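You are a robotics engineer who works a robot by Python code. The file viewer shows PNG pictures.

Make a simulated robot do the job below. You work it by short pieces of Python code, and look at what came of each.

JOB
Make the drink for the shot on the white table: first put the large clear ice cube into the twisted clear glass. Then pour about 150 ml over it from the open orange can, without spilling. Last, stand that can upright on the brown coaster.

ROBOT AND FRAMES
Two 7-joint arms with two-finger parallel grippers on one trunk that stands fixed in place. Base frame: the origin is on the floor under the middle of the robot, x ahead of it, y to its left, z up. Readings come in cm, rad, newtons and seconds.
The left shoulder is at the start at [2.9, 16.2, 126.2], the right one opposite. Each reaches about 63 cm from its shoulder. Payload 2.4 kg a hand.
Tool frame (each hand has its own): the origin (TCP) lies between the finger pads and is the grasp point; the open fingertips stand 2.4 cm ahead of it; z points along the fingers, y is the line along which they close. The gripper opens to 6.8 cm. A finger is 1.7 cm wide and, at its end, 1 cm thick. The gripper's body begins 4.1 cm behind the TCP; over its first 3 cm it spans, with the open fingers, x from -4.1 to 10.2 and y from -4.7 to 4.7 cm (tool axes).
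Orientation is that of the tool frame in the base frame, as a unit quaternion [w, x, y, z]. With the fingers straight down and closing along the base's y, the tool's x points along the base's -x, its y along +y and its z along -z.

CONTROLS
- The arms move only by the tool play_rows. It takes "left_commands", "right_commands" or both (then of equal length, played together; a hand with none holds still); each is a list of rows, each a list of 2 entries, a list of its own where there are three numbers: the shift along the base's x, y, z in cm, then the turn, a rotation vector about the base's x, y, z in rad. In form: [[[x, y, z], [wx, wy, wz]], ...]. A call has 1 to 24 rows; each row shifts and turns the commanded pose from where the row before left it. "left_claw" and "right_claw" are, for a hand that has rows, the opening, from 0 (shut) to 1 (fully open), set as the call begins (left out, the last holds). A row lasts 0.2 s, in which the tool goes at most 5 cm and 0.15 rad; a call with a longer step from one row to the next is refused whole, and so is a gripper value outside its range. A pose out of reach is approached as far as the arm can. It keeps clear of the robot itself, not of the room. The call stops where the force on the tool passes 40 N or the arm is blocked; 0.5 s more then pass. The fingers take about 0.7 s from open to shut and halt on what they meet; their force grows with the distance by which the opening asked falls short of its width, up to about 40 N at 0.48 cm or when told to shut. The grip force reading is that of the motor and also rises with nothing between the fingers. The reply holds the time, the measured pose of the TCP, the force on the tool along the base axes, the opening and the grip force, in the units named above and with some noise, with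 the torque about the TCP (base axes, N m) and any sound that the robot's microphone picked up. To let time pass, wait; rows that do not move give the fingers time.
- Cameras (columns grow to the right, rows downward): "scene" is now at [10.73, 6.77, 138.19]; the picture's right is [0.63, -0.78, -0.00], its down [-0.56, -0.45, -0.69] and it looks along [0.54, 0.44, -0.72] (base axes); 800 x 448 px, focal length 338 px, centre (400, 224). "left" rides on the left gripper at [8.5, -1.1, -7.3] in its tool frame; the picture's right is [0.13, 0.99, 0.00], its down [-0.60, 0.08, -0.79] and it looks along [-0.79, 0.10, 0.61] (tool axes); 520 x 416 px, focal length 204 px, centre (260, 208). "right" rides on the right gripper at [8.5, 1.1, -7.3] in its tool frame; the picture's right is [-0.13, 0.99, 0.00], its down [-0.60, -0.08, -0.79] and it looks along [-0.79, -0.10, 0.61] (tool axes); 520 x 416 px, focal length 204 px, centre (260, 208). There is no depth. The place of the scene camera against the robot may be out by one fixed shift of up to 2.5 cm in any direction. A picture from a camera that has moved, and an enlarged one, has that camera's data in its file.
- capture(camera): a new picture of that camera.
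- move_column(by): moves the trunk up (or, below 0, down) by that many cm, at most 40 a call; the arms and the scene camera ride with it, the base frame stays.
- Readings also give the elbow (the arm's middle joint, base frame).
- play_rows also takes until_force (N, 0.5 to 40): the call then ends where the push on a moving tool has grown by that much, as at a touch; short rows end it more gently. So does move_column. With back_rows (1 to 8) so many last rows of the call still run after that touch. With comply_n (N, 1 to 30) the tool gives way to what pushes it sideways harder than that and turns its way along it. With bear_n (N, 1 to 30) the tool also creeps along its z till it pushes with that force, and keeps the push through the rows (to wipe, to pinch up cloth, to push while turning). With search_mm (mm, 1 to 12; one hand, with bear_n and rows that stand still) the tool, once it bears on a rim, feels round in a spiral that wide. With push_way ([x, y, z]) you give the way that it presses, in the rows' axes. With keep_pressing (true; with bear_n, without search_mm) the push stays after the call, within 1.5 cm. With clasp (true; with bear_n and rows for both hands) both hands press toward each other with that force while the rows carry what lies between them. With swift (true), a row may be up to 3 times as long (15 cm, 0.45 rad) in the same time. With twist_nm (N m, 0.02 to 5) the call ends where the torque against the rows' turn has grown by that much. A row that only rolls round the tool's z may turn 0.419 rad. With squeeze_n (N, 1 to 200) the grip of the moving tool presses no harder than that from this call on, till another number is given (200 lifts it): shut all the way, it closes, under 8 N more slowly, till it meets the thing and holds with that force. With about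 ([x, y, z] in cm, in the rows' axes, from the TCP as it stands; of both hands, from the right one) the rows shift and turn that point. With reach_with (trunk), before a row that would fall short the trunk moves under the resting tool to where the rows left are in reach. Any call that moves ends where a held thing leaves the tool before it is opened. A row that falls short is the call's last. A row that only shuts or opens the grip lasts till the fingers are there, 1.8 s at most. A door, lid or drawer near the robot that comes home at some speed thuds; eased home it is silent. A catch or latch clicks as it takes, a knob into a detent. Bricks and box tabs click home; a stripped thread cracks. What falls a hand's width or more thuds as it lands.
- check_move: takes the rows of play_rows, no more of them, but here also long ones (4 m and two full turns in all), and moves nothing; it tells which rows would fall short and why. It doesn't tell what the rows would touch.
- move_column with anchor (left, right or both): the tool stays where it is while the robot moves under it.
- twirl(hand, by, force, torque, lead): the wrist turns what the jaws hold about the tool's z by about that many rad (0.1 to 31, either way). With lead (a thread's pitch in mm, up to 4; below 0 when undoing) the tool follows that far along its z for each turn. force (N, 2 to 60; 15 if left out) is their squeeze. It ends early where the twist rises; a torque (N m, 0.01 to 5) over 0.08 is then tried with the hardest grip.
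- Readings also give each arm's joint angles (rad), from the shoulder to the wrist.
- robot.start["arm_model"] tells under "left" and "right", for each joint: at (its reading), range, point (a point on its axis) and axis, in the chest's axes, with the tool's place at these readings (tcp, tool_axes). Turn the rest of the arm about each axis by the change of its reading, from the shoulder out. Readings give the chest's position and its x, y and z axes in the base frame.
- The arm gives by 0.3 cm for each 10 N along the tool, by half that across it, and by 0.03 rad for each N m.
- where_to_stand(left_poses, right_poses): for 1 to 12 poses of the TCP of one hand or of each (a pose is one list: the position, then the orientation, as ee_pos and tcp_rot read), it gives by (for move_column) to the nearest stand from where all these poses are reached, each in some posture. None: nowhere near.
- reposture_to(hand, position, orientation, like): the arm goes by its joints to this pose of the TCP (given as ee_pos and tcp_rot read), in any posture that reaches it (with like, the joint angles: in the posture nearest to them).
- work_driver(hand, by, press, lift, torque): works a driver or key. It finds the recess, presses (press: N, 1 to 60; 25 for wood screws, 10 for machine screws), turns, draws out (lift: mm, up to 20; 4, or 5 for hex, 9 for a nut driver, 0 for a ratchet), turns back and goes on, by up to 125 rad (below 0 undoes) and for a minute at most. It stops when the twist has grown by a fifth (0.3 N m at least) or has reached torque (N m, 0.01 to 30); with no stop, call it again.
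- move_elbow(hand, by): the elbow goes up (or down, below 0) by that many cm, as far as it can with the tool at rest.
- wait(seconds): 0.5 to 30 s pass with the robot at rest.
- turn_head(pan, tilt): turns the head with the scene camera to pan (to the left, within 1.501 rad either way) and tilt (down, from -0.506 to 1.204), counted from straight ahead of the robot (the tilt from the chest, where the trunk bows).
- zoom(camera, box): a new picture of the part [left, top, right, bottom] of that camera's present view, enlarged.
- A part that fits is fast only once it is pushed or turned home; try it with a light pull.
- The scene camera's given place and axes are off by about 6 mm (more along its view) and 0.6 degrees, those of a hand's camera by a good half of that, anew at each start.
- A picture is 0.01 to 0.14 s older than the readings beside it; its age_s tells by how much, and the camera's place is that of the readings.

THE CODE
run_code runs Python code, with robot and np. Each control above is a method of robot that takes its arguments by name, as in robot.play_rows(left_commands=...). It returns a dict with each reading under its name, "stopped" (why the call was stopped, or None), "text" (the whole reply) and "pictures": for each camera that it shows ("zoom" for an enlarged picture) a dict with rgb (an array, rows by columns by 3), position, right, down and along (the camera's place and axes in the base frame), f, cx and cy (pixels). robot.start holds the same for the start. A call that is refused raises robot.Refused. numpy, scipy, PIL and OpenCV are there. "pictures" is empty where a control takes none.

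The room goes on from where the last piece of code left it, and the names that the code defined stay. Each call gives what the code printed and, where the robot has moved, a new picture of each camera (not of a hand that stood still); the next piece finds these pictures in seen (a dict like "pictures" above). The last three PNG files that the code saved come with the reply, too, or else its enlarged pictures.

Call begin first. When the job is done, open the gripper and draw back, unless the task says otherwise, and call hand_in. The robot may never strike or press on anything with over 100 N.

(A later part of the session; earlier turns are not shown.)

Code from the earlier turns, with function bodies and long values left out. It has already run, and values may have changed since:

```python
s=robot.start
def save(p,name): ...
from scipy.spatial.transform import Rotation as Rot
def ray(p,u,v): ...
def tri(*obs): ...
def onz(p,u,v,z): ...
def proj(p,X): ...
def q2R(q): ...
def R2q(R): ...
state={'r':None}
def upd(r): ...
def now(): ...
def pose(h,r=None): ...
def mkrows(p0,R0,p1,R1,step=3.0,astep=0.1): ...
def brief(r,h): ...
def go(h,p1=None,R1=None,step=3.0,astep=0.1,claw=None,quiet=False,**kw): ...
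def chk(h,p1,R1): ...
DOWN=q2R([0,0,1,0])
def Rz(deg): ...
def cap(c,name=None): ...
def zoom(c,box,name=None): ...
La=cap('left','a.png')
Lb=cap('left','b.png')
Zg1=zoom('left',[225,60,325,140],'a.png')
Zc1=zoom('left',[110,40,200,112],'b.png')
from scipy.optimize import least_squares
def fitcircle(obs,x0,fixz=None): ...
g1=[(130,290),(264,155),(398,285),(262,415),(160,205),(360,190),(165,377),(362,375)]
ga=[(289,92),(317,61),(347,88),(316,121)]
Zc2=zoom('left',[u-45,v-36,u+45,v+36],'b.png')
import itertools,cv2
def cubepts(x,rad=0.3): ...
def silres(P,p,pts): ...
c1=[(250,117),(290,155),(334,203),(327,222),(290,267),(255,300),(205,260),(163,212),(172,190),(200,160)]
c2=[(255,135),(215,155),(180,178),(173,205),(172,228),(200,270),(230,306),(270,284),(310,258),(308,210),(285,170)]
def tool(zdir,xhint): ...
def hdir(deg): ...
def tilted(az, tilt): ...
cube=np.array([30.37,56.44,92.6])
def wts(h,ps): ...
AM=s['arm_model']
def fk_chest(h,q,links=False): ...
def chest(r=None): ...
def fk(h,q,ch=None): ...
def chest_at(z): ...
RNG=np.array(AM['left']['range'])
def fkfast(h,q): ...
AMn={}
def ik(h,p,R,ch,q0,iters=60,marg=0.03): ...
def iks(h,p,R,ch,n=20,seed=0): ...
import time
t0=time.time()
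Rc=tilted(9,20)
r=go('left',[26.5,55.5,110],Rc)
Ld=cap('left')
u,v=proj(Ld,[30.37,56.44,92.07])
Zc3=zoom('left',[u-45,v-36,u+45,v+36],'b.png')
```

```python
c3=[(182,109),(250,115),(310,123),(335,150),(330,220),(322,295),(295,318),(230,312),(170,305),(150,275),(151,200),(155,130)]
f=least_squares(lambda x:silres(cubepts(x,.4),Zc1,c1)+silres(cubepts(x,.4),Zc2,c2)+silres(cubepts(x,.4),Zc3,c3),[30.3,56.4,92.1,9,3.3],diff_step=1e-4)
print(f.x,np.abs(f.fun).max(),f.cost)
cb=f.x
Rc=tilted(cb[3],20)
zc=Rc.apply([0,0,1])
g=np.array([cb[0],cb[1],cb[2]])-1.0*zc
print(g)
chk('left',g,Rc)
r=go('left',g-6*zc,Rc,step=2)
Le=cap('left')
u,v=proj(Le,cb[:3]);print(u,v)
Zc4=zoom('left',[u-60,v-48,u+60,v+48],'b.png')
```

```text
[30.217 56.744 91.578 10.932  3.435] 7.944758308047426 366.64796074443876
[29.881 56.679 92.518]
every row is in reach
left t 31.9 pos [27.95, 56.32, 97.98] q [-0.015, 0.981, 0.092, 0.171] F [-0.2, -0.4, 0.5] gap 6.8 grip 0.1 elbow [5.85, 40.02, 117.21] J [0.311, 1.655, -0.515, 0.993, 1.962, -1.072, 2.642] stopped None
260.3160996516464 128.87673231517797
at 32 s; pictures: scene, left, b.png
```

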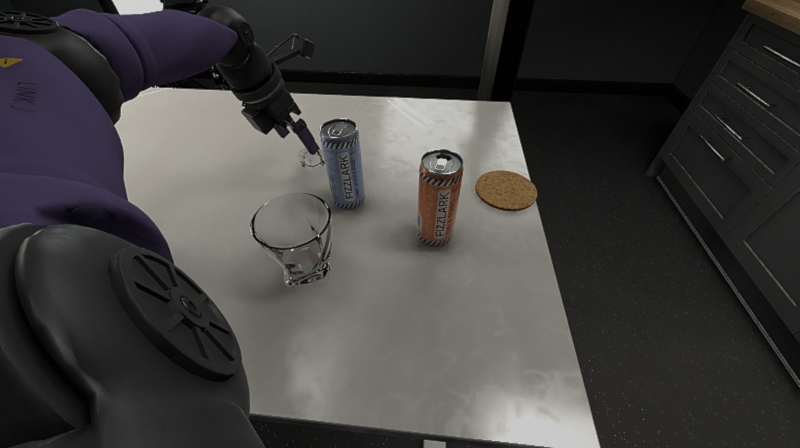

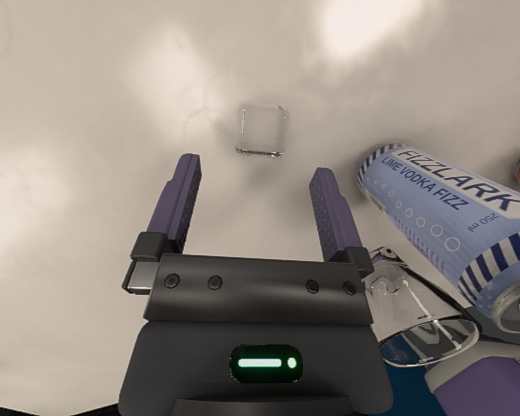

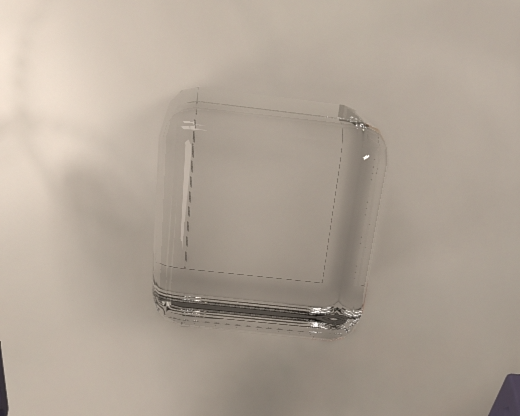

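```python
c4=[(197,87),(270,94),(342,104),(375,126),(387,160),(375,240),(361,318),(335,338),(260,332),(185,325),(153,298),(155,210),(162,125)]
f=least_squares(lambda x:silres(cubepts(x,.5),Zc4,c4)+silres(cubepts(x,.5),Zc3,c3),[30.3,56.4,92.1,9,3.3],diff_step=1e-4)
print(f.x,np.abs(f.fun).max(),f.cost)
g=np.array([29.9,56.7,94.0])-np.array([0.4,0.08,0])
r=go('left',g,Rc,step=1.0,until_force=4)
r=go('left',g-[0,0,2.2],Rc,step=0.25,until_force=2.5)
p,Rr=pose('left');print('tip low',p+Rr.apply([-0.85,0,2.4]),p+Rr.apply([0,0,2.4]))
if r['stopped']: r=go('left',p+[0,0,0.5],Rc)
```

```text
[30.137 56.733 91.604 11.307  3.51 ] 5.018208100460356 83.0837887024237
left t 34.1 pos [29.51, 56.62, 93.99] q [-0.018, 0.98, 0.091, 0.173] F [0.1, 1.0, 0.3] gap 6.8 grip 0.0 elbow [7.94, 39.57, 112.56] J [0.461, 1.412, -0.403, 0.833, 1.644, -1.15, 2.609] stopped None
left t 36.3 pos [29.41, 56.56, 92.54] q [-0.018, 0.98, 0.096, 0.173] F [0.8, -0.1, 0.7] gap 6.8 grip 0.1 elbow [8.04, 39.82, 111.83] J [0.436, 1.386, -0.403, 0.815, 1.648, -1.115, 2.604] stopped stopped in row 9 (left hand): the force on the tool changed by as much as was asked; the commanded pose now lies on the row's line, as far along as the tool got
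tip low [29.432 56.57  89.994] [30.216 56.724 90.285]
left t 36.8 pos [29.24, 56.64, 93.04] q [-0.016, 0.98, 0.091, 0.173] F [-0.1, -1.5, 0.4] gap 6.8 grip 0.1 elbow [8.0, 39.56, 111.97] J [0.449, 1.391, -0.4, 0.813, 1.644, -1.134, 2.594] stopped None
at 37 s; pictures: scene, left
```

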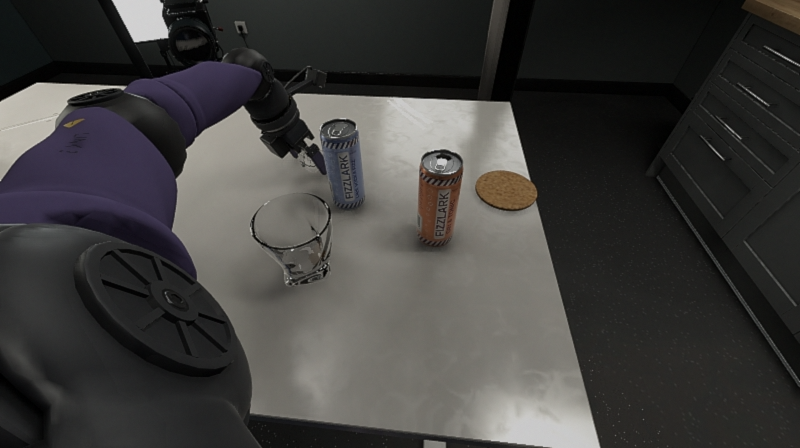

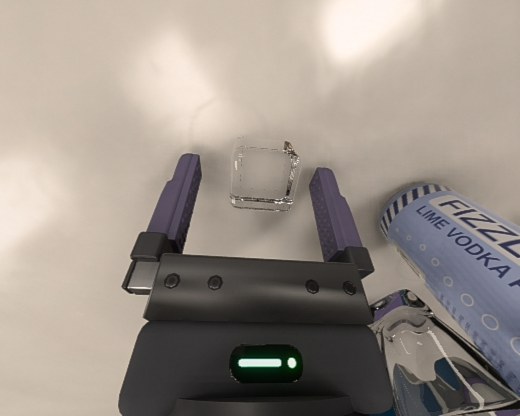

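```python
TZ=90.0
r=go('left',[29.65,56.7,92.95],Rc)
r=upd(robot.play_rows(left_commands=[[[0,0,0],[0,0,0]]]*6,left_claw=0,squeeze_n=15));brief(r,'left')
pg,Rg=pose('left')
r=go('left',pg+[-0.5,0,4],Rc,step=1)
zoom('left',[190,120,330,232],'b.png');
```

```text
left t 37.3 pos [29.66, 56.77, 92.98] q [-0.016, 0.98, 0.096, 0.172] F [0.1, 0.6, -1.0] gap 6.8 grip 0.0 elbow [8.5, 39.34, 111.71] J [0.524, 1.356, -0.41, 0.771, 1.585, -1.164, 2.59] stopped None
left t 41.8 pos [29.66, 56.73, 92.96] q [-0.018, 0.98, 0.095, 0.174] F [0.4, 0.2, 2.3] gap 3.57 grip 12.4 elbow [8.55, 39.68, 111.7] J [0.501, 1.363, -0.4, 0.785, 1.593, -1.152, 2.594] stopped None
left t 43.5 pos [29.31, 56.76, 97.05] q [-0.017, 0.98, 0.095, 0.174] F [0.6, -0.8, 0.1] gap 3.57 grip 12.1 elbow [7.43, 39.96, 113.86] J [0.473, 1.471, -0.374, 0.876, 1.648, -1.216, 2.644] stopped None
at 43 s; pictures: scene, left, b.png
```

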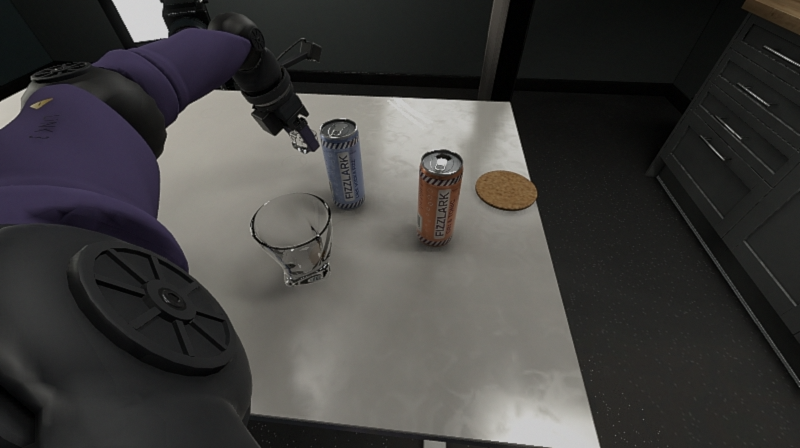

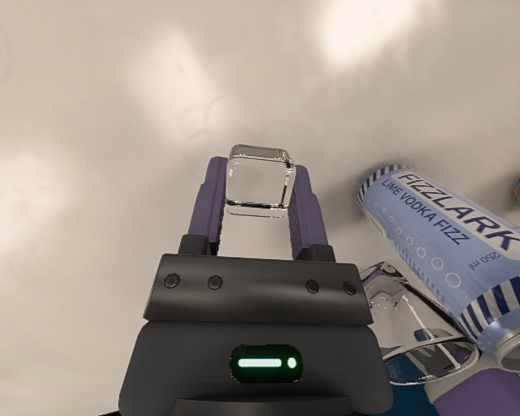

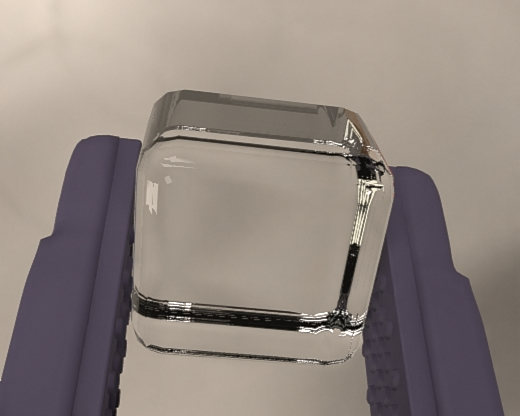

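```python
r=go('left',[26,55.5,110],Rc,step=2)
Rgl=tilted(-70,0)
chk('left',[17,45,110],tilted(-70,10))
r=go('left',[17,45,110],tilted(-70,10),step=2,astep=0.08)
Lf=cap('left')
u,v=proj(Lf,[18.2,37.1,97]);print(u,v)
Zg3=zoom('left',[u-75,v-60,u+75,v+60],'b.png')
```

```text
left t 45.3 pos [26.05, 55.41, 109.97] q [-0.015, 0.981, 0.095, 0.171] F [0.1, 0.4, -0.8] gap 3.57 grip 11.7 elbow [3.75, 39.6, 122.65] J [0.456, 1.874, -0.424, 1.056, 1.977, -1.37, 2.709] stopped None
every row is in reach
left t 49.4 pos [16.91, 44.86, 109.95] q [0.05, 0.816, -0.572, 0.072] F [-0.3, 0.4, 0.1] gap 3.57 grip 11.7 elbow [-4.29, 37.26, 124.44] J [0.977, 2.154, -0.902, 1.662, 2.101, -1.62, 1.562] stopped None
286.50130337029464 13.909311480391779
Traceback (most recent call last):
  File "code14", line 8, in <module>
    Zg3=zoom('left',[u-75,v-60,u+75,v+60],'b.png')
  File "code3", line 40, in zoom
    p=robot.zoom(camera=c,box=[int(round(b)) for b in box])['pictures']['zoom']
      ~~~~~~~~~~^^^^^^^^^^^^^^^^^^^^^^^^^^^^^^^^^^^^^^^^^^^
Refused: -46 is not a number from 0 to 416
at 49 s; pictures: scene, left
```

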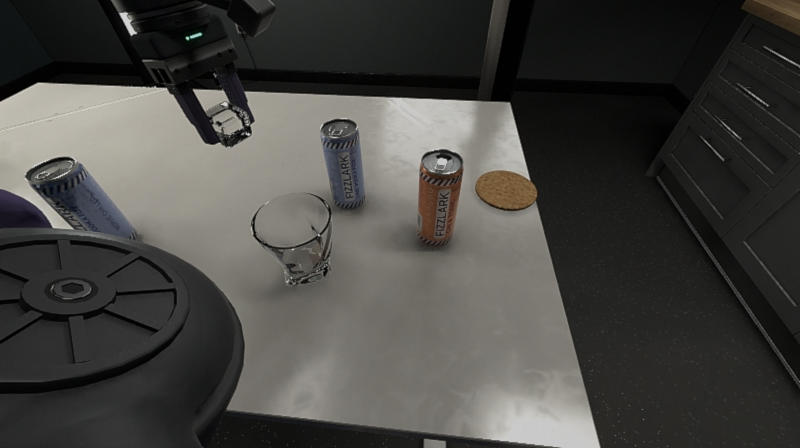

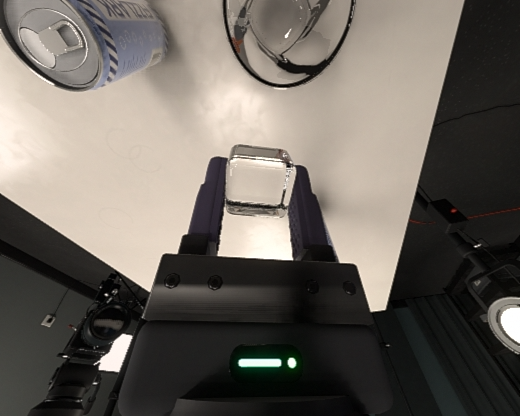

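```python
def zoomat(c,p,X,w,name=None):
    u,v=proj(p,X);H,W=p['rgb'].shape[:2];h=w*H/W
    l=min(max(0,u-w/2),W-w);t=min(max(0,v-h/2),H-h)
    return zoom(c,[l,t,l+w,t+h],name)
chk('left',[18.2,37.1,109],Rgl)
r=go('left',[18.2,37.1,109],Rgl,step=2,astep=0.08)
Lg=cap('left')
Zg4=zoomat('left',Lg,[18.2,37.1,97],200,'b.png')
Sg=cap('scene')
Zg5=zoomat('scene',Sg,[18.2,37.1,96],220,'c.png')
```

```text
every row is in reach
left t 50.7 pos [18.05, 37.06, 108.92] q [0.001, 0.819, -0.574, 0.002] F [0.6, 0.0, 0.0] gap 3.57 grip 12.0 elbow [-4.71, 36.35, 126.26] J [0.908, 2.22, -0.757, 2.133, 2.023, -1.492, 1.993] stopped None
at 51 s; pictures: scene, left, b.png, c.png
```

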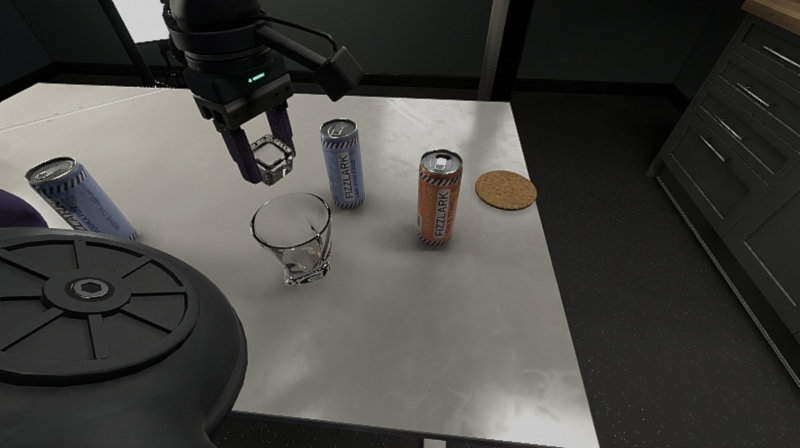

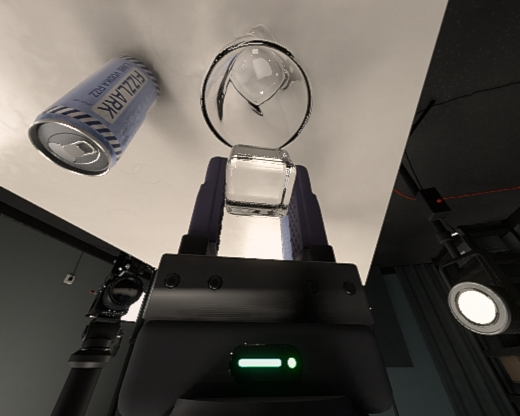

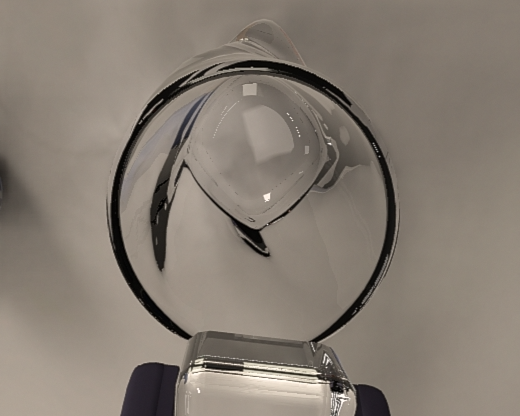

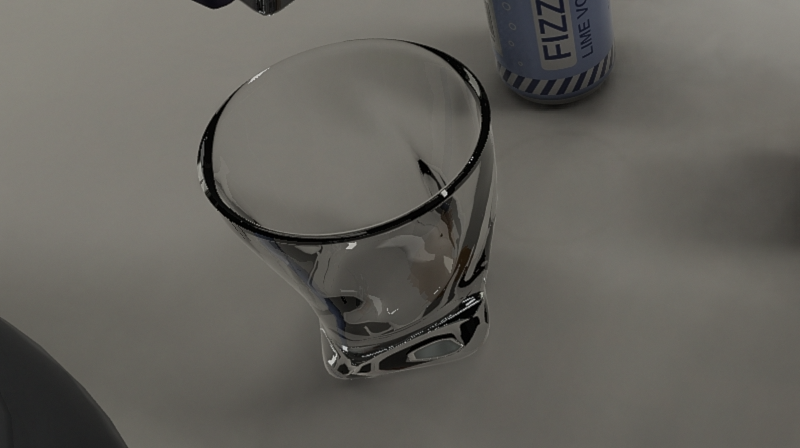

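```python
g4=[(107,210),(120,160),(150,103),(200,70),(255,60),(310,70),(355,105),(385,150),(399,215),(385,275),(350,322),(125,280),(160,323)]
gf=[(222,10),(228,42),(245,72),(283,89),(320,74),(345,38),(356,3)]
print(fitcircle([(Zg1,g1),(Zg4,g4)],[17,37,101,4.5]))
print(fitcircle([(Zg1,g1),(Zg4,g4),(Lf,gf),(La,ga)],[17,37,101,4.5]))
print(fitcircle([(Zg4,g4),(Lf,gf)],[17,37,101,4.5]))
for z in (98.5,99,99.5):print(z,fitcircle([(Zg4,g4)],[17,37,101,4.5],z),fitcircle([(Zg1,g1)],[17,37,101,4.5],z))
for z in (91.5,92.5):
    C=np.array([onz(Zg4,u,v,z) for u,v in [(258,230),(187,160),(250,75),(325,150)]]);print(C,C.mean(0))
print(onz(Zg4,265,20,90.2))
```

```text
(array([18.388, 37.098, 99.591,  4.547]), np.float64(0.20441582997485153))
(array([18.352, 37.129, 99.453,  4.582]), np.float64(0.22680844710735126))
(array([18.349, 37.195, 99.277,  4.589]), np.float64(0.09951685230612028))
98.5 (array([ 18.194,  37.549, 124.819,   4.805]), np.float64(0.12221830049554772)) (array([ 17.752,  37.262, 101.101,   4.726]), np.float64(0.14104433360917845))
99 (array([ 18.302,  37.324, 101.006,   4.669]), np.float64(0.11877189864872495)) (array([ 18.02 ,  37.196, 101.   ,   4.659]), np.float64(0.13906971210395103))
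99.5 (array([ 18.409,  37.099, 101.   ,   4.534]), np.float64(0.11532501777247983)) (array([18.289, 37.131, 97.622,  4.593]), np.float64(0.13711213173779857))
[[16.75  40.148 91.5  ]
 [20.709 38.928 91.5  ]
 [19.637 35.144 91.5  ]
 [15.776 35.957 91.5  ]] [18.218 37.544 91.5  ]
[[16.963 39.72  92.5  ]
 [20.762 38.55  92.5  ]
 [19.733 34.918 92.5  ]
 [16.028 35.699 92.5  ]] [18.372 37.222 92.5  ]
[19.747 33.706 90.2  ]
at 51 s; pictures: none, as the robot has not moved
```

```python
GL=np.array([18.37,37.17,99.4])
Rin=tilted(-17,20)
off=Rg.inv().apply(np.array([30.14,56.73,91.78])-pg);print(off)
def tcp_for_cube(z): return np.array([GL[0],GL[1],z])-Rin.apply(off)
chk('left',tcp_for_cube(105),Rin);chk('left',tcp_for_cube(96.8),Rin)
r=go('left',tcp_for_cube(105),Rin,step=2,astep=0.08)
r=go('left',tcp_for_cube(100),Rin,step=1,until_force=3)
Lh=cap('left');zoomat('left',Lh,GL,260,'b.png')
zoomat('scene',Sg,[18.2,37.1,98],240,'c.png');
```

```text
[0.036 0.095 1.27 ]
every row is in reach
every row is in reach
left t 54.3 pos [18.2, 37.48, 106.08] q [0.028, 0.975, -0.145, 0.167] F [-0.5, 1.5, -0.8] gap 3.57 grip 12.4 elbow [-8.55, 34.0, 126.45] J [1.012, 2.407, -1.096, 2.218, 2.121, -1.011, 2.651] stopped None
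left t 56.7 pos [17.95, 37.21, 101.38] q [0.025, 0.974, -0.145, 0.175] F [-0.1, -0.5, -0.1] gap 3.57 grip 12.1 elbow [-8.14, 34.65, 125.49] J [1.016, 2.365, -1.295, 2.276, 1.965, -0.822, 2.677] stopped None
at 57 s; pictures: scene, left, b.png, c.png
```

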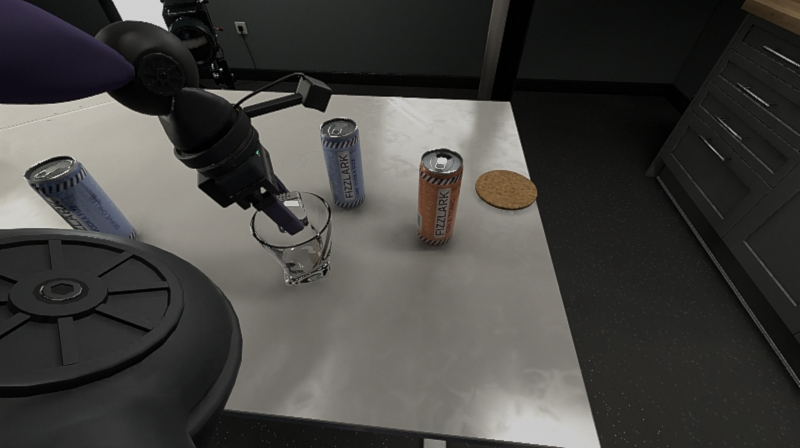

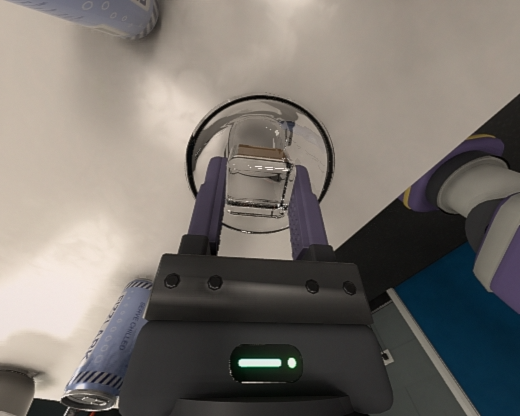

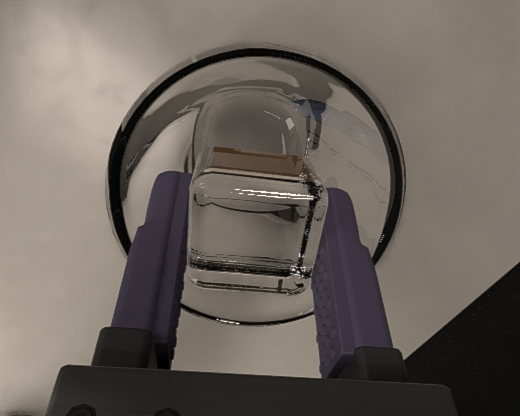

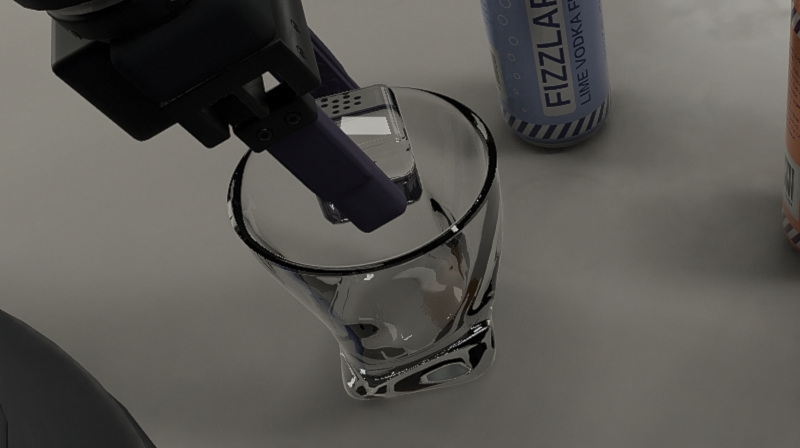

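```python
r=go('left',tcp_for_cube(96.9),Rin,step=0.4,until_force=2.5)
zoomat('scene',Sg,[18.2,37.1,98],240,'a.png')
if not r['stopped']:
    r=upd(robot.play_rows(left_commands=[[[0,0,0],[0,0,0]]]*5,left_claw=4.1/6.8));brief(r,'left');print(r['text'][-300:])
    zoomat('left',Lh,GL,260,'b.png')
    zoomat('scene',Sg,[18.2,37.1,98],240,'c.png');
```

```text
left t 59.2 pos [17.96, 37.72, 97.88] q [0.023, 0.974, -0.146, 0.17] F [0.8, -0.4, -1.0] gap 3.57 grip 12.7 elbow [-6.87, 35.7, 124.85] J [0.972, 2.292, -1.405, 2.255, 1.864, -0.7, 2.7] stopped None
left t 60.8 pos [17.94, 37.7, 97.9] q [0.024, 0.974, -0.146, 0.17] F [-0.2, 0.5, -0.3] gap 4.09 grip 0.1 elbow [-6.87, 35.7, 124.85] J [0.974, 2.293, -1.405, 2.255, 1.866, -0.702, 2.698] stopped None
093]
right_elbow: [21.73, -30.27, 124.51]
left joints allow a turn about the tool's z of: [5.76, -1.047]
trunk travel left (down, up): [-37.4, 47.5]
chest position: [2.06, 0.22, 116.04]
chest axes: [[0.997, -0.0001, -0.078], [0.0, 1.0, -0.0012], [0.078, 0.0012, 0.997]]
head pan, tilt: [0.899, 0.799]
at 61 s; pictures: scene, left, a.png, b.png, c.png
```

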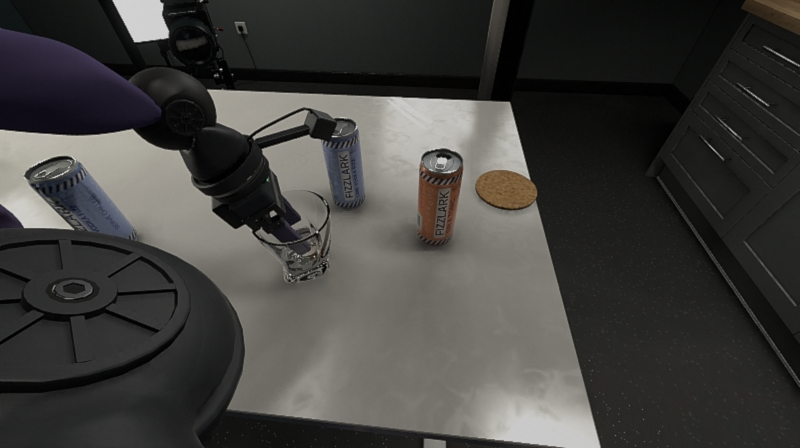

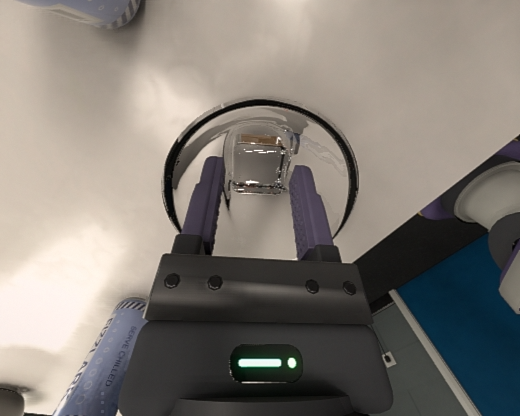

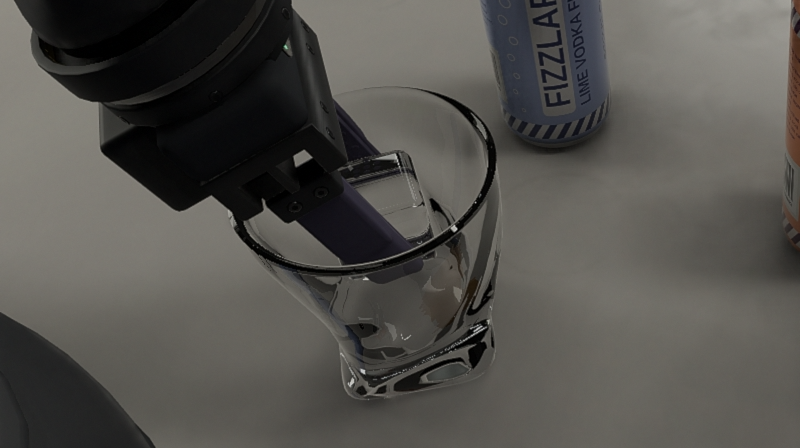

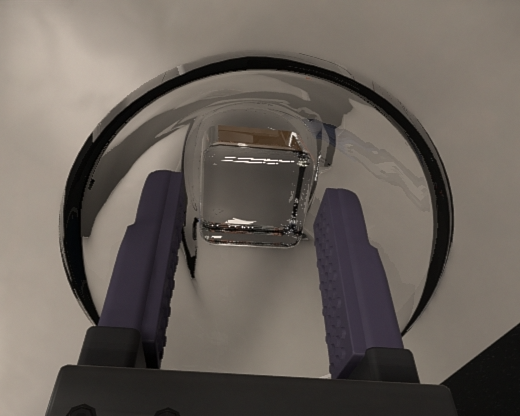

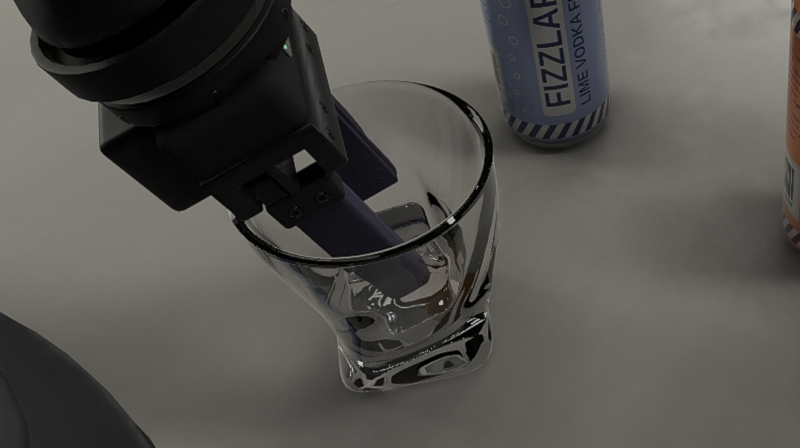

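```python
p,Rr=pose('left')
r=go('left',p+[-0.3,0,4],Rin,step=0.5,until_force=4)
r=go('left',[18,37.5,112],Rin,step=2)
r=go('left',[23,35.5,113],tilted(-17,30),step=2,claw=1)
Li=cap('left')
Zo1=zoomat('left',Li,[35.3,30,103.5],130,'a.png')
Zg6=zoomat('left',Li,GL-[0,0,2],160,'b.png')
Si=cap('scene')
Zo2=zoomat('scene',Si,[35.3,30,103.9],130,'c.png')
```

```text
left t 63.0 pos [17.6, 37.76, 102.05] q [0.026, 0.974, -0.146, 0.173] F [-0.2, -0.2, 1.2] gap 4.09 grip 0.0 elbow [-8.69, 34.39, 125.54] J [1.016, 2.381, -1.281, 2.258, 2.007, -0.846, 2.637] stopped None
left t 64.3 pos [18.04, 37.33, 111.87] q [0.026, 0.974, -0.145, 0.173] F [-0.1, 0.5, -0.2] gap 4.09 grip 0.1 elbow [-9.38, 32.77, 127.44] J [1.035, 2.45, -0.895, 2.143, 2.253, -1.206, 2.651] stopped None
left t 65.4 pos [22.97, 35.61, 113.08] q [0.04, 0.956, -0.145, 0.254] F [-0.1, 0.1, -0.6] gap 6.74 grip 0.0 elbow [-7.2, 34.84, 126.63] J [1.005, 2.339, -0.805, 2.133, 2.264, -1.07, 2.752] stopped None
at 65 s; pictures: scene, left, a.png, b.png, c.png
```

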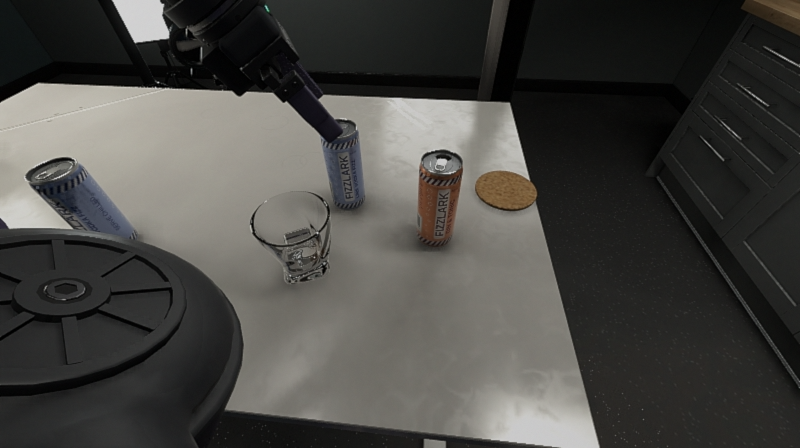

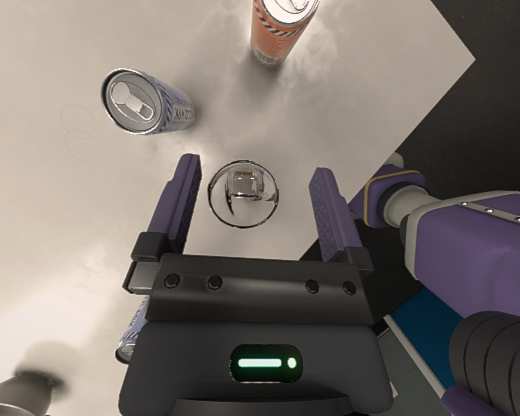

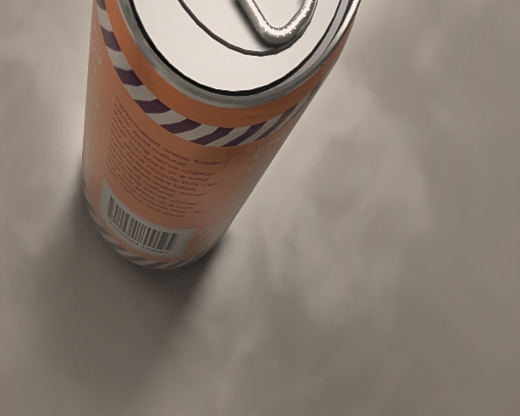

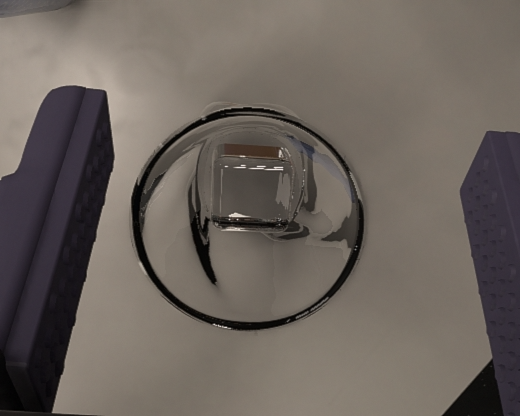

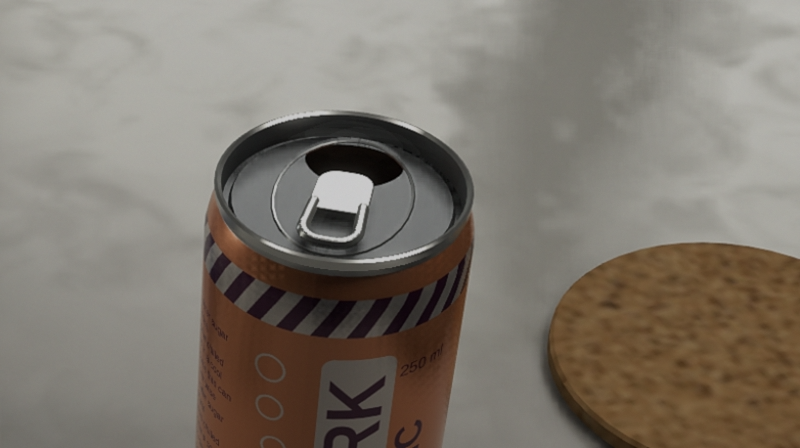

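```python
r=go('left',[32,32.5,113],tilted(-17,30),step=2)
Lj=cap('left')
Zo3=zoomat('left',Lj,[35.3,30,103.5],100,'a.png')
r=go('left',[42,31,113],tilted(-17,30),step=2)
Lk=cap('left')
Zo4=zoomat('left',Lk,[35.3,30,103.5],100,'b.png')
Zk1=zoomat('left',Lk,[51,30,90.4],140,'c.png')
```

```text
left t 66.8 pos [32.05, 32.55, 112.98] q [0.038, 0.955, -0.144, 0.255] F [0.2, 0.2, 0.7] gap 6.74 grip 0.1 elbow [1.55, 35.31, 130.62] J [0.403, 2.255, -0.356, 1.997, 2.299, -0.846, 2.911] stopped None
left t 68.6 pos [41.91, 30.9, 112.94] q [0.038, 0.955, -0.144, 0.258] F [-0.4, 0.8, 0.8] gap 6.74 grip 0.0 elbow [11.63, 33.87, 130.92] J [-0.251, 2.297, 0.155, 1.587, 2.386, -0.833, 2.902] stopped None
at 69 s; pictures: scene, left, a.png, b.png, c.png
```

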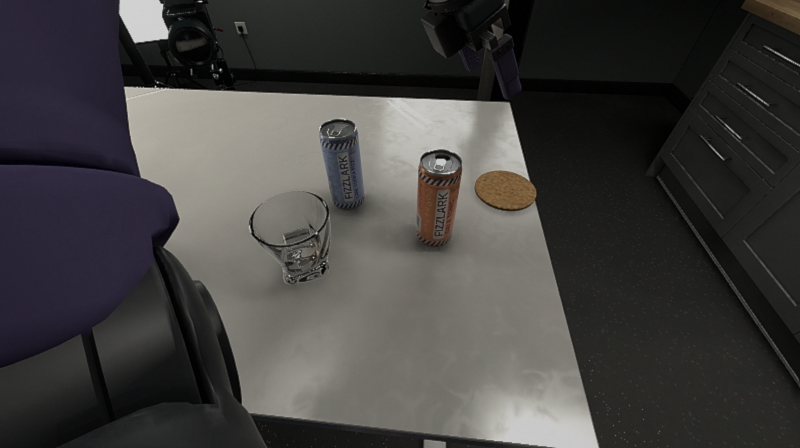

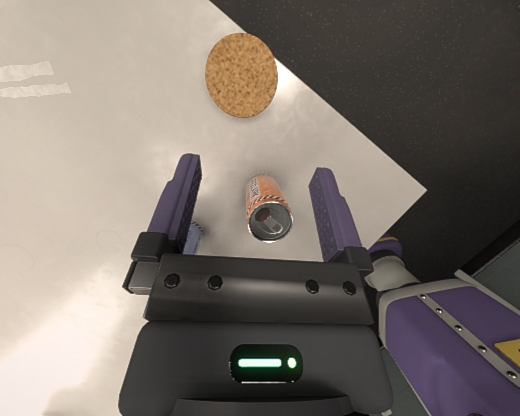

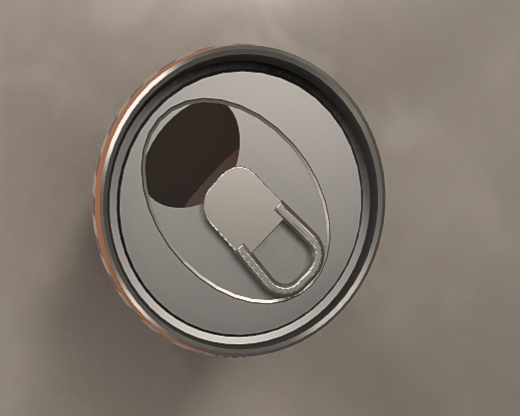

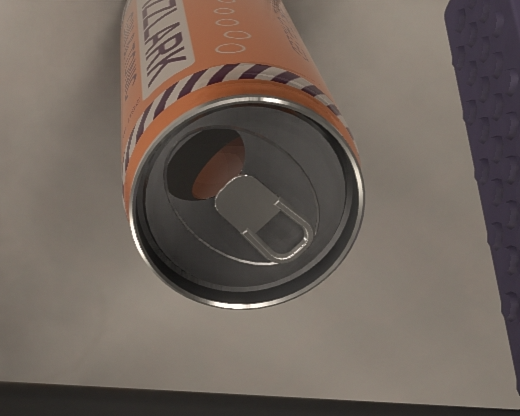

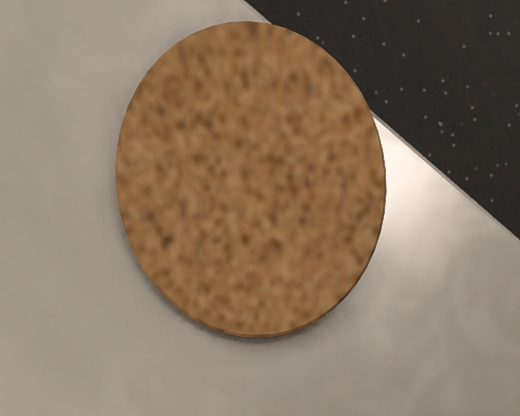

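```python
o3=[(243,44),(340,84),(385,200),(345,305),(243,356),(145,310),(102,205),(140,93)]
o4=[(255,96),(335,128),(366,200),(325,280),(240,310),(160,280),(129,210),(165,128)]
cf,e=fitcircle([(Zo3,o3),(Zo4,o4)],[35,30,103.5,2.6]);print(cf,e)
CAN=cf[:3].copy()
print('hole',tri((Zo3,193,155),(Zo4,205,165)))
print('tab end',tri((Zo3,305,290),(Zo4,296,257)))
print('tab nose',tri((Zo3,217,178),(Zo4,225,183)))
zl=CAN[2]-0.4
for p,pts in ((Zo3,[(193,155),(305,290),(217,178),(165,122),(222,104),(157,197)]),(Zo4,[(205,165),(296,257),(225,183)])):
    for u,v in pts:
        d=onz(p,u,v,zl)-CAN;print(d,np.degrees(np.arctan2(d[1],d[0])),np.hypot(d[0],d[1]))
k1=[(250,21),(340,60),(385,180),(350,290),(255,335),(160,285),(116,175),(160,57)]
for z in (90.3,90.6): print('coaster',fitcircle([(Zk1,k1)],[51,30,90.4,4.5],z))
g6=[(130,215),(160,140),(250,105),(335,140),(368,220),(335,298),(252,332),(165,298)]
print('glass',fitcircle([(Zg6,g6)],[18,37,99.4,4.5],99.4))
print('blue',onz(Li,131,100,CAN[2]), onz(Lg,66,150,CAN[2]))
print('blue2',onz(Si,52,168,CAN[2]+0.5),onz(Lb,225,215,CAN[2]),onz(La,364,199,CAN[2]))
print('table corner',onz(Lk,427,189,90),onz(Lk,210,0,90),onz(Li,476,59,90),onz(Li,300,258,90))
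```

```text
[ 35.382  30.275 103.43    2.522] 0.053050074821761495
hole (array([ 36.378,  30.988, 103.054]), [0.01, 0.01])
tab end (array([ 33.779,  29.396, 103.12 ]), [0.04, 0.04])
tab nose (array([ 35.935,  30.647, 103.186]), [0.01, 0.01])
[ 0.994  0.697 -0.4  ] 35.065245760192624 1.2140213119259762
[-1.62  -0.931 -0.4  ] -150.11138123404953 1.868192679440684
[ 0.551  0.346 -0.4  ] 32.08449826071408 0.6505819494302909
[ 1.595  1.081 -0.4  ] 34.14223398570247 1.9266997218788438
[ 1.69   0.053 -0.4  ] 1.7984809338500272 1.6911307272005678
[ 0.444  1.456 -0.4  ] 73.04639639141733 1.5218054742993479
[ 0.986  0.726 -0.4  ] 36.36236487152062 1.2249979968125664
[-1.647 -0.847 -0.4  ] -152.7820838691569 1.8525655716130285
[ 0.479  0.383 -0.4  ] 38.65028277088423 0.6131022903069249
coaster (array([51.666, 30.088, 90.4  ,  5.005]), np.float64(0.06281777723372439))
coaster (array([51.613, 30.094, 90.4  ,  4.96 ]), np.float64(0.062249106905247764))
glass (array([18.365, 37.624, 99.4  ,  4.622]), np.float64(0.041033233035615346))
blue [ 30.275  44.803 103.43 ] [ 30.594  44.618 103.43 ]
blue2 [ -1.797  59.559 103.93 ] [  0.226  57.402 103.43 ] [  0.358  56.782 103.43 ]
table corner [29.008  0.921 90.   ] [60.421 32.212 90.   ] [28.863  0.896 90.   ] [-0.234 30.133 90.   ]
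at 69 s; pictures: none, as the robot has not moved
```

```python
GL=np.array([18.37,37.62,99.4]);CO=np.array([51.63,30.09,90.5]);OAZ=32.5
B1=np.array([30.4,44.7,103.5]);B2=np.array([0.3,57.2,103.5])
Zv=np.array([0,0,1.])
# can frame: origin at centre of the top rim, x toward the opening, z up the axis
def can_R(psi,th): return Rz(psi)*Rot.from_euler('y',th,degrees=True)
def grasp(rel,phi,h,delta=0.6):
    Rt=tilted(rel,90-phi); return np.array([0,0,-h])-delta*Rt.apply([0,0,1]),Rt
def tcp_of(top,Rcan,G): return top+Rcan.apply(G[0]),Rcan*G[1]
LIP=np.array([2.52,0,0])
ang=np.linspace(0,2*np.pi,36,endpoint=False)
canpts=np.array([[ (2.52 if z==0 else 2.67)*np.cos(a),(2.52 if z==0 else 2.67)*np.sin(a),z] for z in [0]+list(np.linspace(-0.8,-13.4,40)) for a in ang])
def cyl_d(P,c,R):
    dr=np.hypot(P[:,0]-c[0],P[:,1]-c[1])-R;dz=P[:,2]-c[2]
    return np.where((dr<0)&(dz<0),np.maximum(dr,dz),np.hypot(np.maximum(dr,0),np.maximum(dz,0)))
def can_top_for(psi,th,back=1.8,clear=0.9,hmin=1.6):
    Rcn=can_R(psi,th);xy=GL-back*hdir(psi)
    for hh in np.arange(hmin,16,0.05):
        top=xy+hh*Zv-Rcn.apply(LIP)
        if cyl_d(top+Rcn.apply(canpts),GL,4.62).min()>clear:return top,hh
    return top,hh
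for th in (0,10,20,25,30,40,50,60,70,80,90):print(th,round(can_top_for(0,th)[1],2),end='; ')
print()
def box(x,y,z,n=4):return np.array(list(itertools.product(np.linspace(*x,n),np.linspace(*y,n),np.linspace(*z,n))))
handpts=np.vstack([box((-.85,.85),(-4.7,4.7),(-4.1,2.4)),box((-4.1,4.1),(-4.7,4.7),(-14,-4.1),5),box((5,11.5),(-3.5,3.5),(-11,-4.1))])
def clearance(p,Rt,pts):
    H=p+Rt.apply(handpts);F=pts[3]+np.linspace(0,1,8)[:,None]*(pts[5]-pts[3])
    out=[]
    for c,Rr in ((GL,4.62),(B1,2.67),(B2,2.67)):out.append(min(cyl_d(H,c,Rr).min(),cyl_d(F,c,Rr).min()-5))
    out.append(min(H[:,2].min()-90,F[:,2].min()-95.5))
    return np.array(out)
HH={th:can_top_for(0,th)[1] for th in range(0,96,5)}
def pour_pose(psi,th,G,back=1.8):
    Rcn=can_R(psi,th);hh=np.interp(th,list(HH),list(HH.values()))
    return tcp_of(GL-back*hdir(psi)+hh*Zv-Rcn.apply(LIP),Rcn,G)
for zc in (116,126):
  ch=chest_at(zc)
  for rel in (-30,0,25):
    G=grasp(rel,20,6)
    p,Rt=tcp_of(CAN,can_R(OAZ,0),G)
    so=iks('left',p,Rt,ch,n=16)
    print('GRASP',zc,rel,len(so))
    for q,pts in so[:6]:print('    ',q,pts[3],clearance(p,Rt,pts))
```

```text
0 14.3; 10 14.15; 20 10.85; 25 8.55; 30 7.0; 40 5.0; 50 3.75; 60 2.85; 70 2.15; 80 1.6; 90 1.6; 
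GRASP 116 -30 12
     [ 0.291 -0.292  0.965  2.311 -2.512  1.437 -0.873] [10.308 11.349 93.272] [-0.829  7.259 25.733 -2.228]
     [-0.003 -0.028  0.706  2.311  0.69  -1.177  2.609] [ 3.944 17.212 91.906] [-0.829  7.259 25.748 -3.594]
     [ 0.118 -0.155  0.81   2.311  0.674 -1.295  2.456] [ 6.652 14.363 92.115] [-0.829  7.259 25.75  -3.385]
     [-0.381  0.56   0.429  2.311  0.516 -0.736 -2.932] [-2.713 29.802 97.256] [-0.829  7.259 19.806  1.756]
     [-0.425  0.642  0.406  2.311  0.452 -0.692 -2.804] [-2.959 31.309 98.553] [-0.829  7.259 18.425  3.053]
     [-0.301  1.844 -0.477  2.311 -0.644 -0.902 -0.821] [  7.912  39.468 120.06 ] [-0.829  7.259 18.382  5.185]
GRASP 116 0 10
     [-0.138  0.306  0.118  2.383  2.779  1.174  0.653] [ 1.57  23.678 93.209] [ 6.016  7.593 25.876 -2.291]
     [ 0.065 -0.362  0.484  2.382 -0.187 -0.957  2.972] [ 5.913  8.837 93.107] [ 6.016  7.593 33.867 -2.393]
     [-0.096  0.071  0.228  2.382 -0.329 -1.086 -2.752] [ 2.28  18.466 92.045] [ 6.016  7.593 30.947 -3.455]
     [-0.101  0.091  0.219  2.382 -0.333 -1.093 -2.729] [ 2.186 18.91  92.099] [ 6.016  7.593 30.559 -3.401]
     [-0.151  0.664 -0.054  2.382 -0.365 -1.31  -2.112] [ 2.132 30.789 96.944] [ 3.86   7.593 18.804  1.444]
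     [ 0.593  1.325 -1.104  2.382 -0.218 -1.55  -1.35 ] [  8.836  38.767 109.558] [ 3.087  7.593 13.655  5.185]
GRASP 116 25 10
     [ 0.112 -0.198  0.128  2.203  2.154  1.2    0.62 ] [ 7.279 11.801 92.528] [ 8.977  7.768 36.73  -2.972]
     [ 0.116 -0.23   0.149  2.202 -0.995 -1.169 -2.542] [ 7.373 11.09  92.685] [ 8.977  7.768 36.73  -2.815]
     [-1.122  2.491  0.454  2.202  0.664 -1.801 -0.385] [ 23.036  29.677 120.997] [ 8.977  7.768 32.377  5.185]
     [ 0.114 -0.216  0.14   2.202 -0.992 -1.182 -2.533] [ 7.329 11.398 92.613] [ 8.977  7.768 36.73  -2.887]
     [ 0.129  0.329 -0.193  2.202 -0.793 -1.642 -2.166] [ 7.613 23.422 93.334] [ 7.503  7.768 26.891 -2.166]
     [ 0.351  0.78  -0.609  2.202 -0.465 -1.954 -1.735] [10.813 31.903 99.187] [-0.144  7.768 19.724  3.687]
GRASP 126 -30 13
     [ 0.086 -0.295  0.925  1.936 -2.301  1.045 -1.159] [  5.672  11.225 102.599] [-0.829  7.259 25.733  5.185]
     [-0.381  1.041 -0.237  1.936  2.399  0.478  1.743] [  0.14   36.477 113.482] [-0.829  7.259 15.629  5.185]
     [-0.116 -0.1    0.67   1.935  0.88  -0.817  2.225] [  1.308  15.4   102.003] [-0.829  7.259 25.748  5.185]
     [-0.396  0.504  0.197  1.935  0.381 -0.332 -2.972] [ -3.41   28.173 106.166] [-0.829  7.259 21.232  5.185]
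     [-0.396  0.505  0.197  1.935  0.381 -0.332 -2.972] [ -3.418  28.18  106.172] [-0.829  7.259 21.227  5.185]
     [-0.399  0.518  0.188  1.935  0.349 -0.327 -2.928] [ -3.402  28.44  106.328] [-0.829  7.259 21.052  5.185]
GRASP 126 0 8
     [-0.241  0.149  0.109  1.994  2.522  0.727  0.851] [ -1.03   20.004 102.587] [ 6.016  7.593 29.388  5.185]
     [-0.137 -0.243  0.412  1.992 -0.32  -0.518 -2.96 ] [  1.238  11.444 102.457] [ 6.016  7.593 33.774  5.185]
     [-0.242  0.163  0.099  1.992 -0.626 -0.734 -2.271] [ -1.049  20.311 102.643] [ 6.016  7.593 29.126  5.185]
     [-0.193  0.65  -0.284  1.992 -0.661 -1.058 -1.734] [  0.937  30.049 106.482] [ 5.703  7.593 19.669  5.185]
     [ 0.532  1.109 -1.345  1.993 -0.455 -1.429 -1.13 ] [  9.593  36.425 114.936] [ 5.421  7.593 18.116  5.185]
     [-0.155 -0.2    0.374  1.993 -0.372 -0.535 -2.868] [  0.812  12.368 102.327] [ 6.016  7.593 33.626  5.185]
GRASP 126 25 9
     [-0.027 -0.088  0.082  1.826  2.03   1.034  1.113] [  4.009  14.275 102.032] [ 8.977  7.768 35.415  5.185]
     [ 0.035 -0.371  0.344  1.825 -1.234 -0.747 -2.181] [  5.354   8.335 103.36 ] [ 8.977  7.768 36.73   5.185]
     [ 0.035 -0.371  0.344  1.825 -1.234 -0.747 -2.181] [  5.351   8.333 103.36 ] [ 8.977  7.768 36.73   5.185]
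     [-0.022 -0.139  0.126  1.825 -1.135 -0.984 -2.056] [  4.125  13.189 102.146] [ 8.977  7.768 36.444  5.185]
     [-0.027  0.11  -0.086  1.825 -1.011 -1.218 -1.913] [  4.019  18.566 102.086] [ 8.977  7.768 31.143  5.185]
     [ 0.457  0.807 -1.064  1.825 -0.383 -1.802 -1.251] [ 11.522  31.837 109.928] [ 5.517  7.768 20.876  5.185]
at 69 s; pictures: none, as the robot has not moved
```

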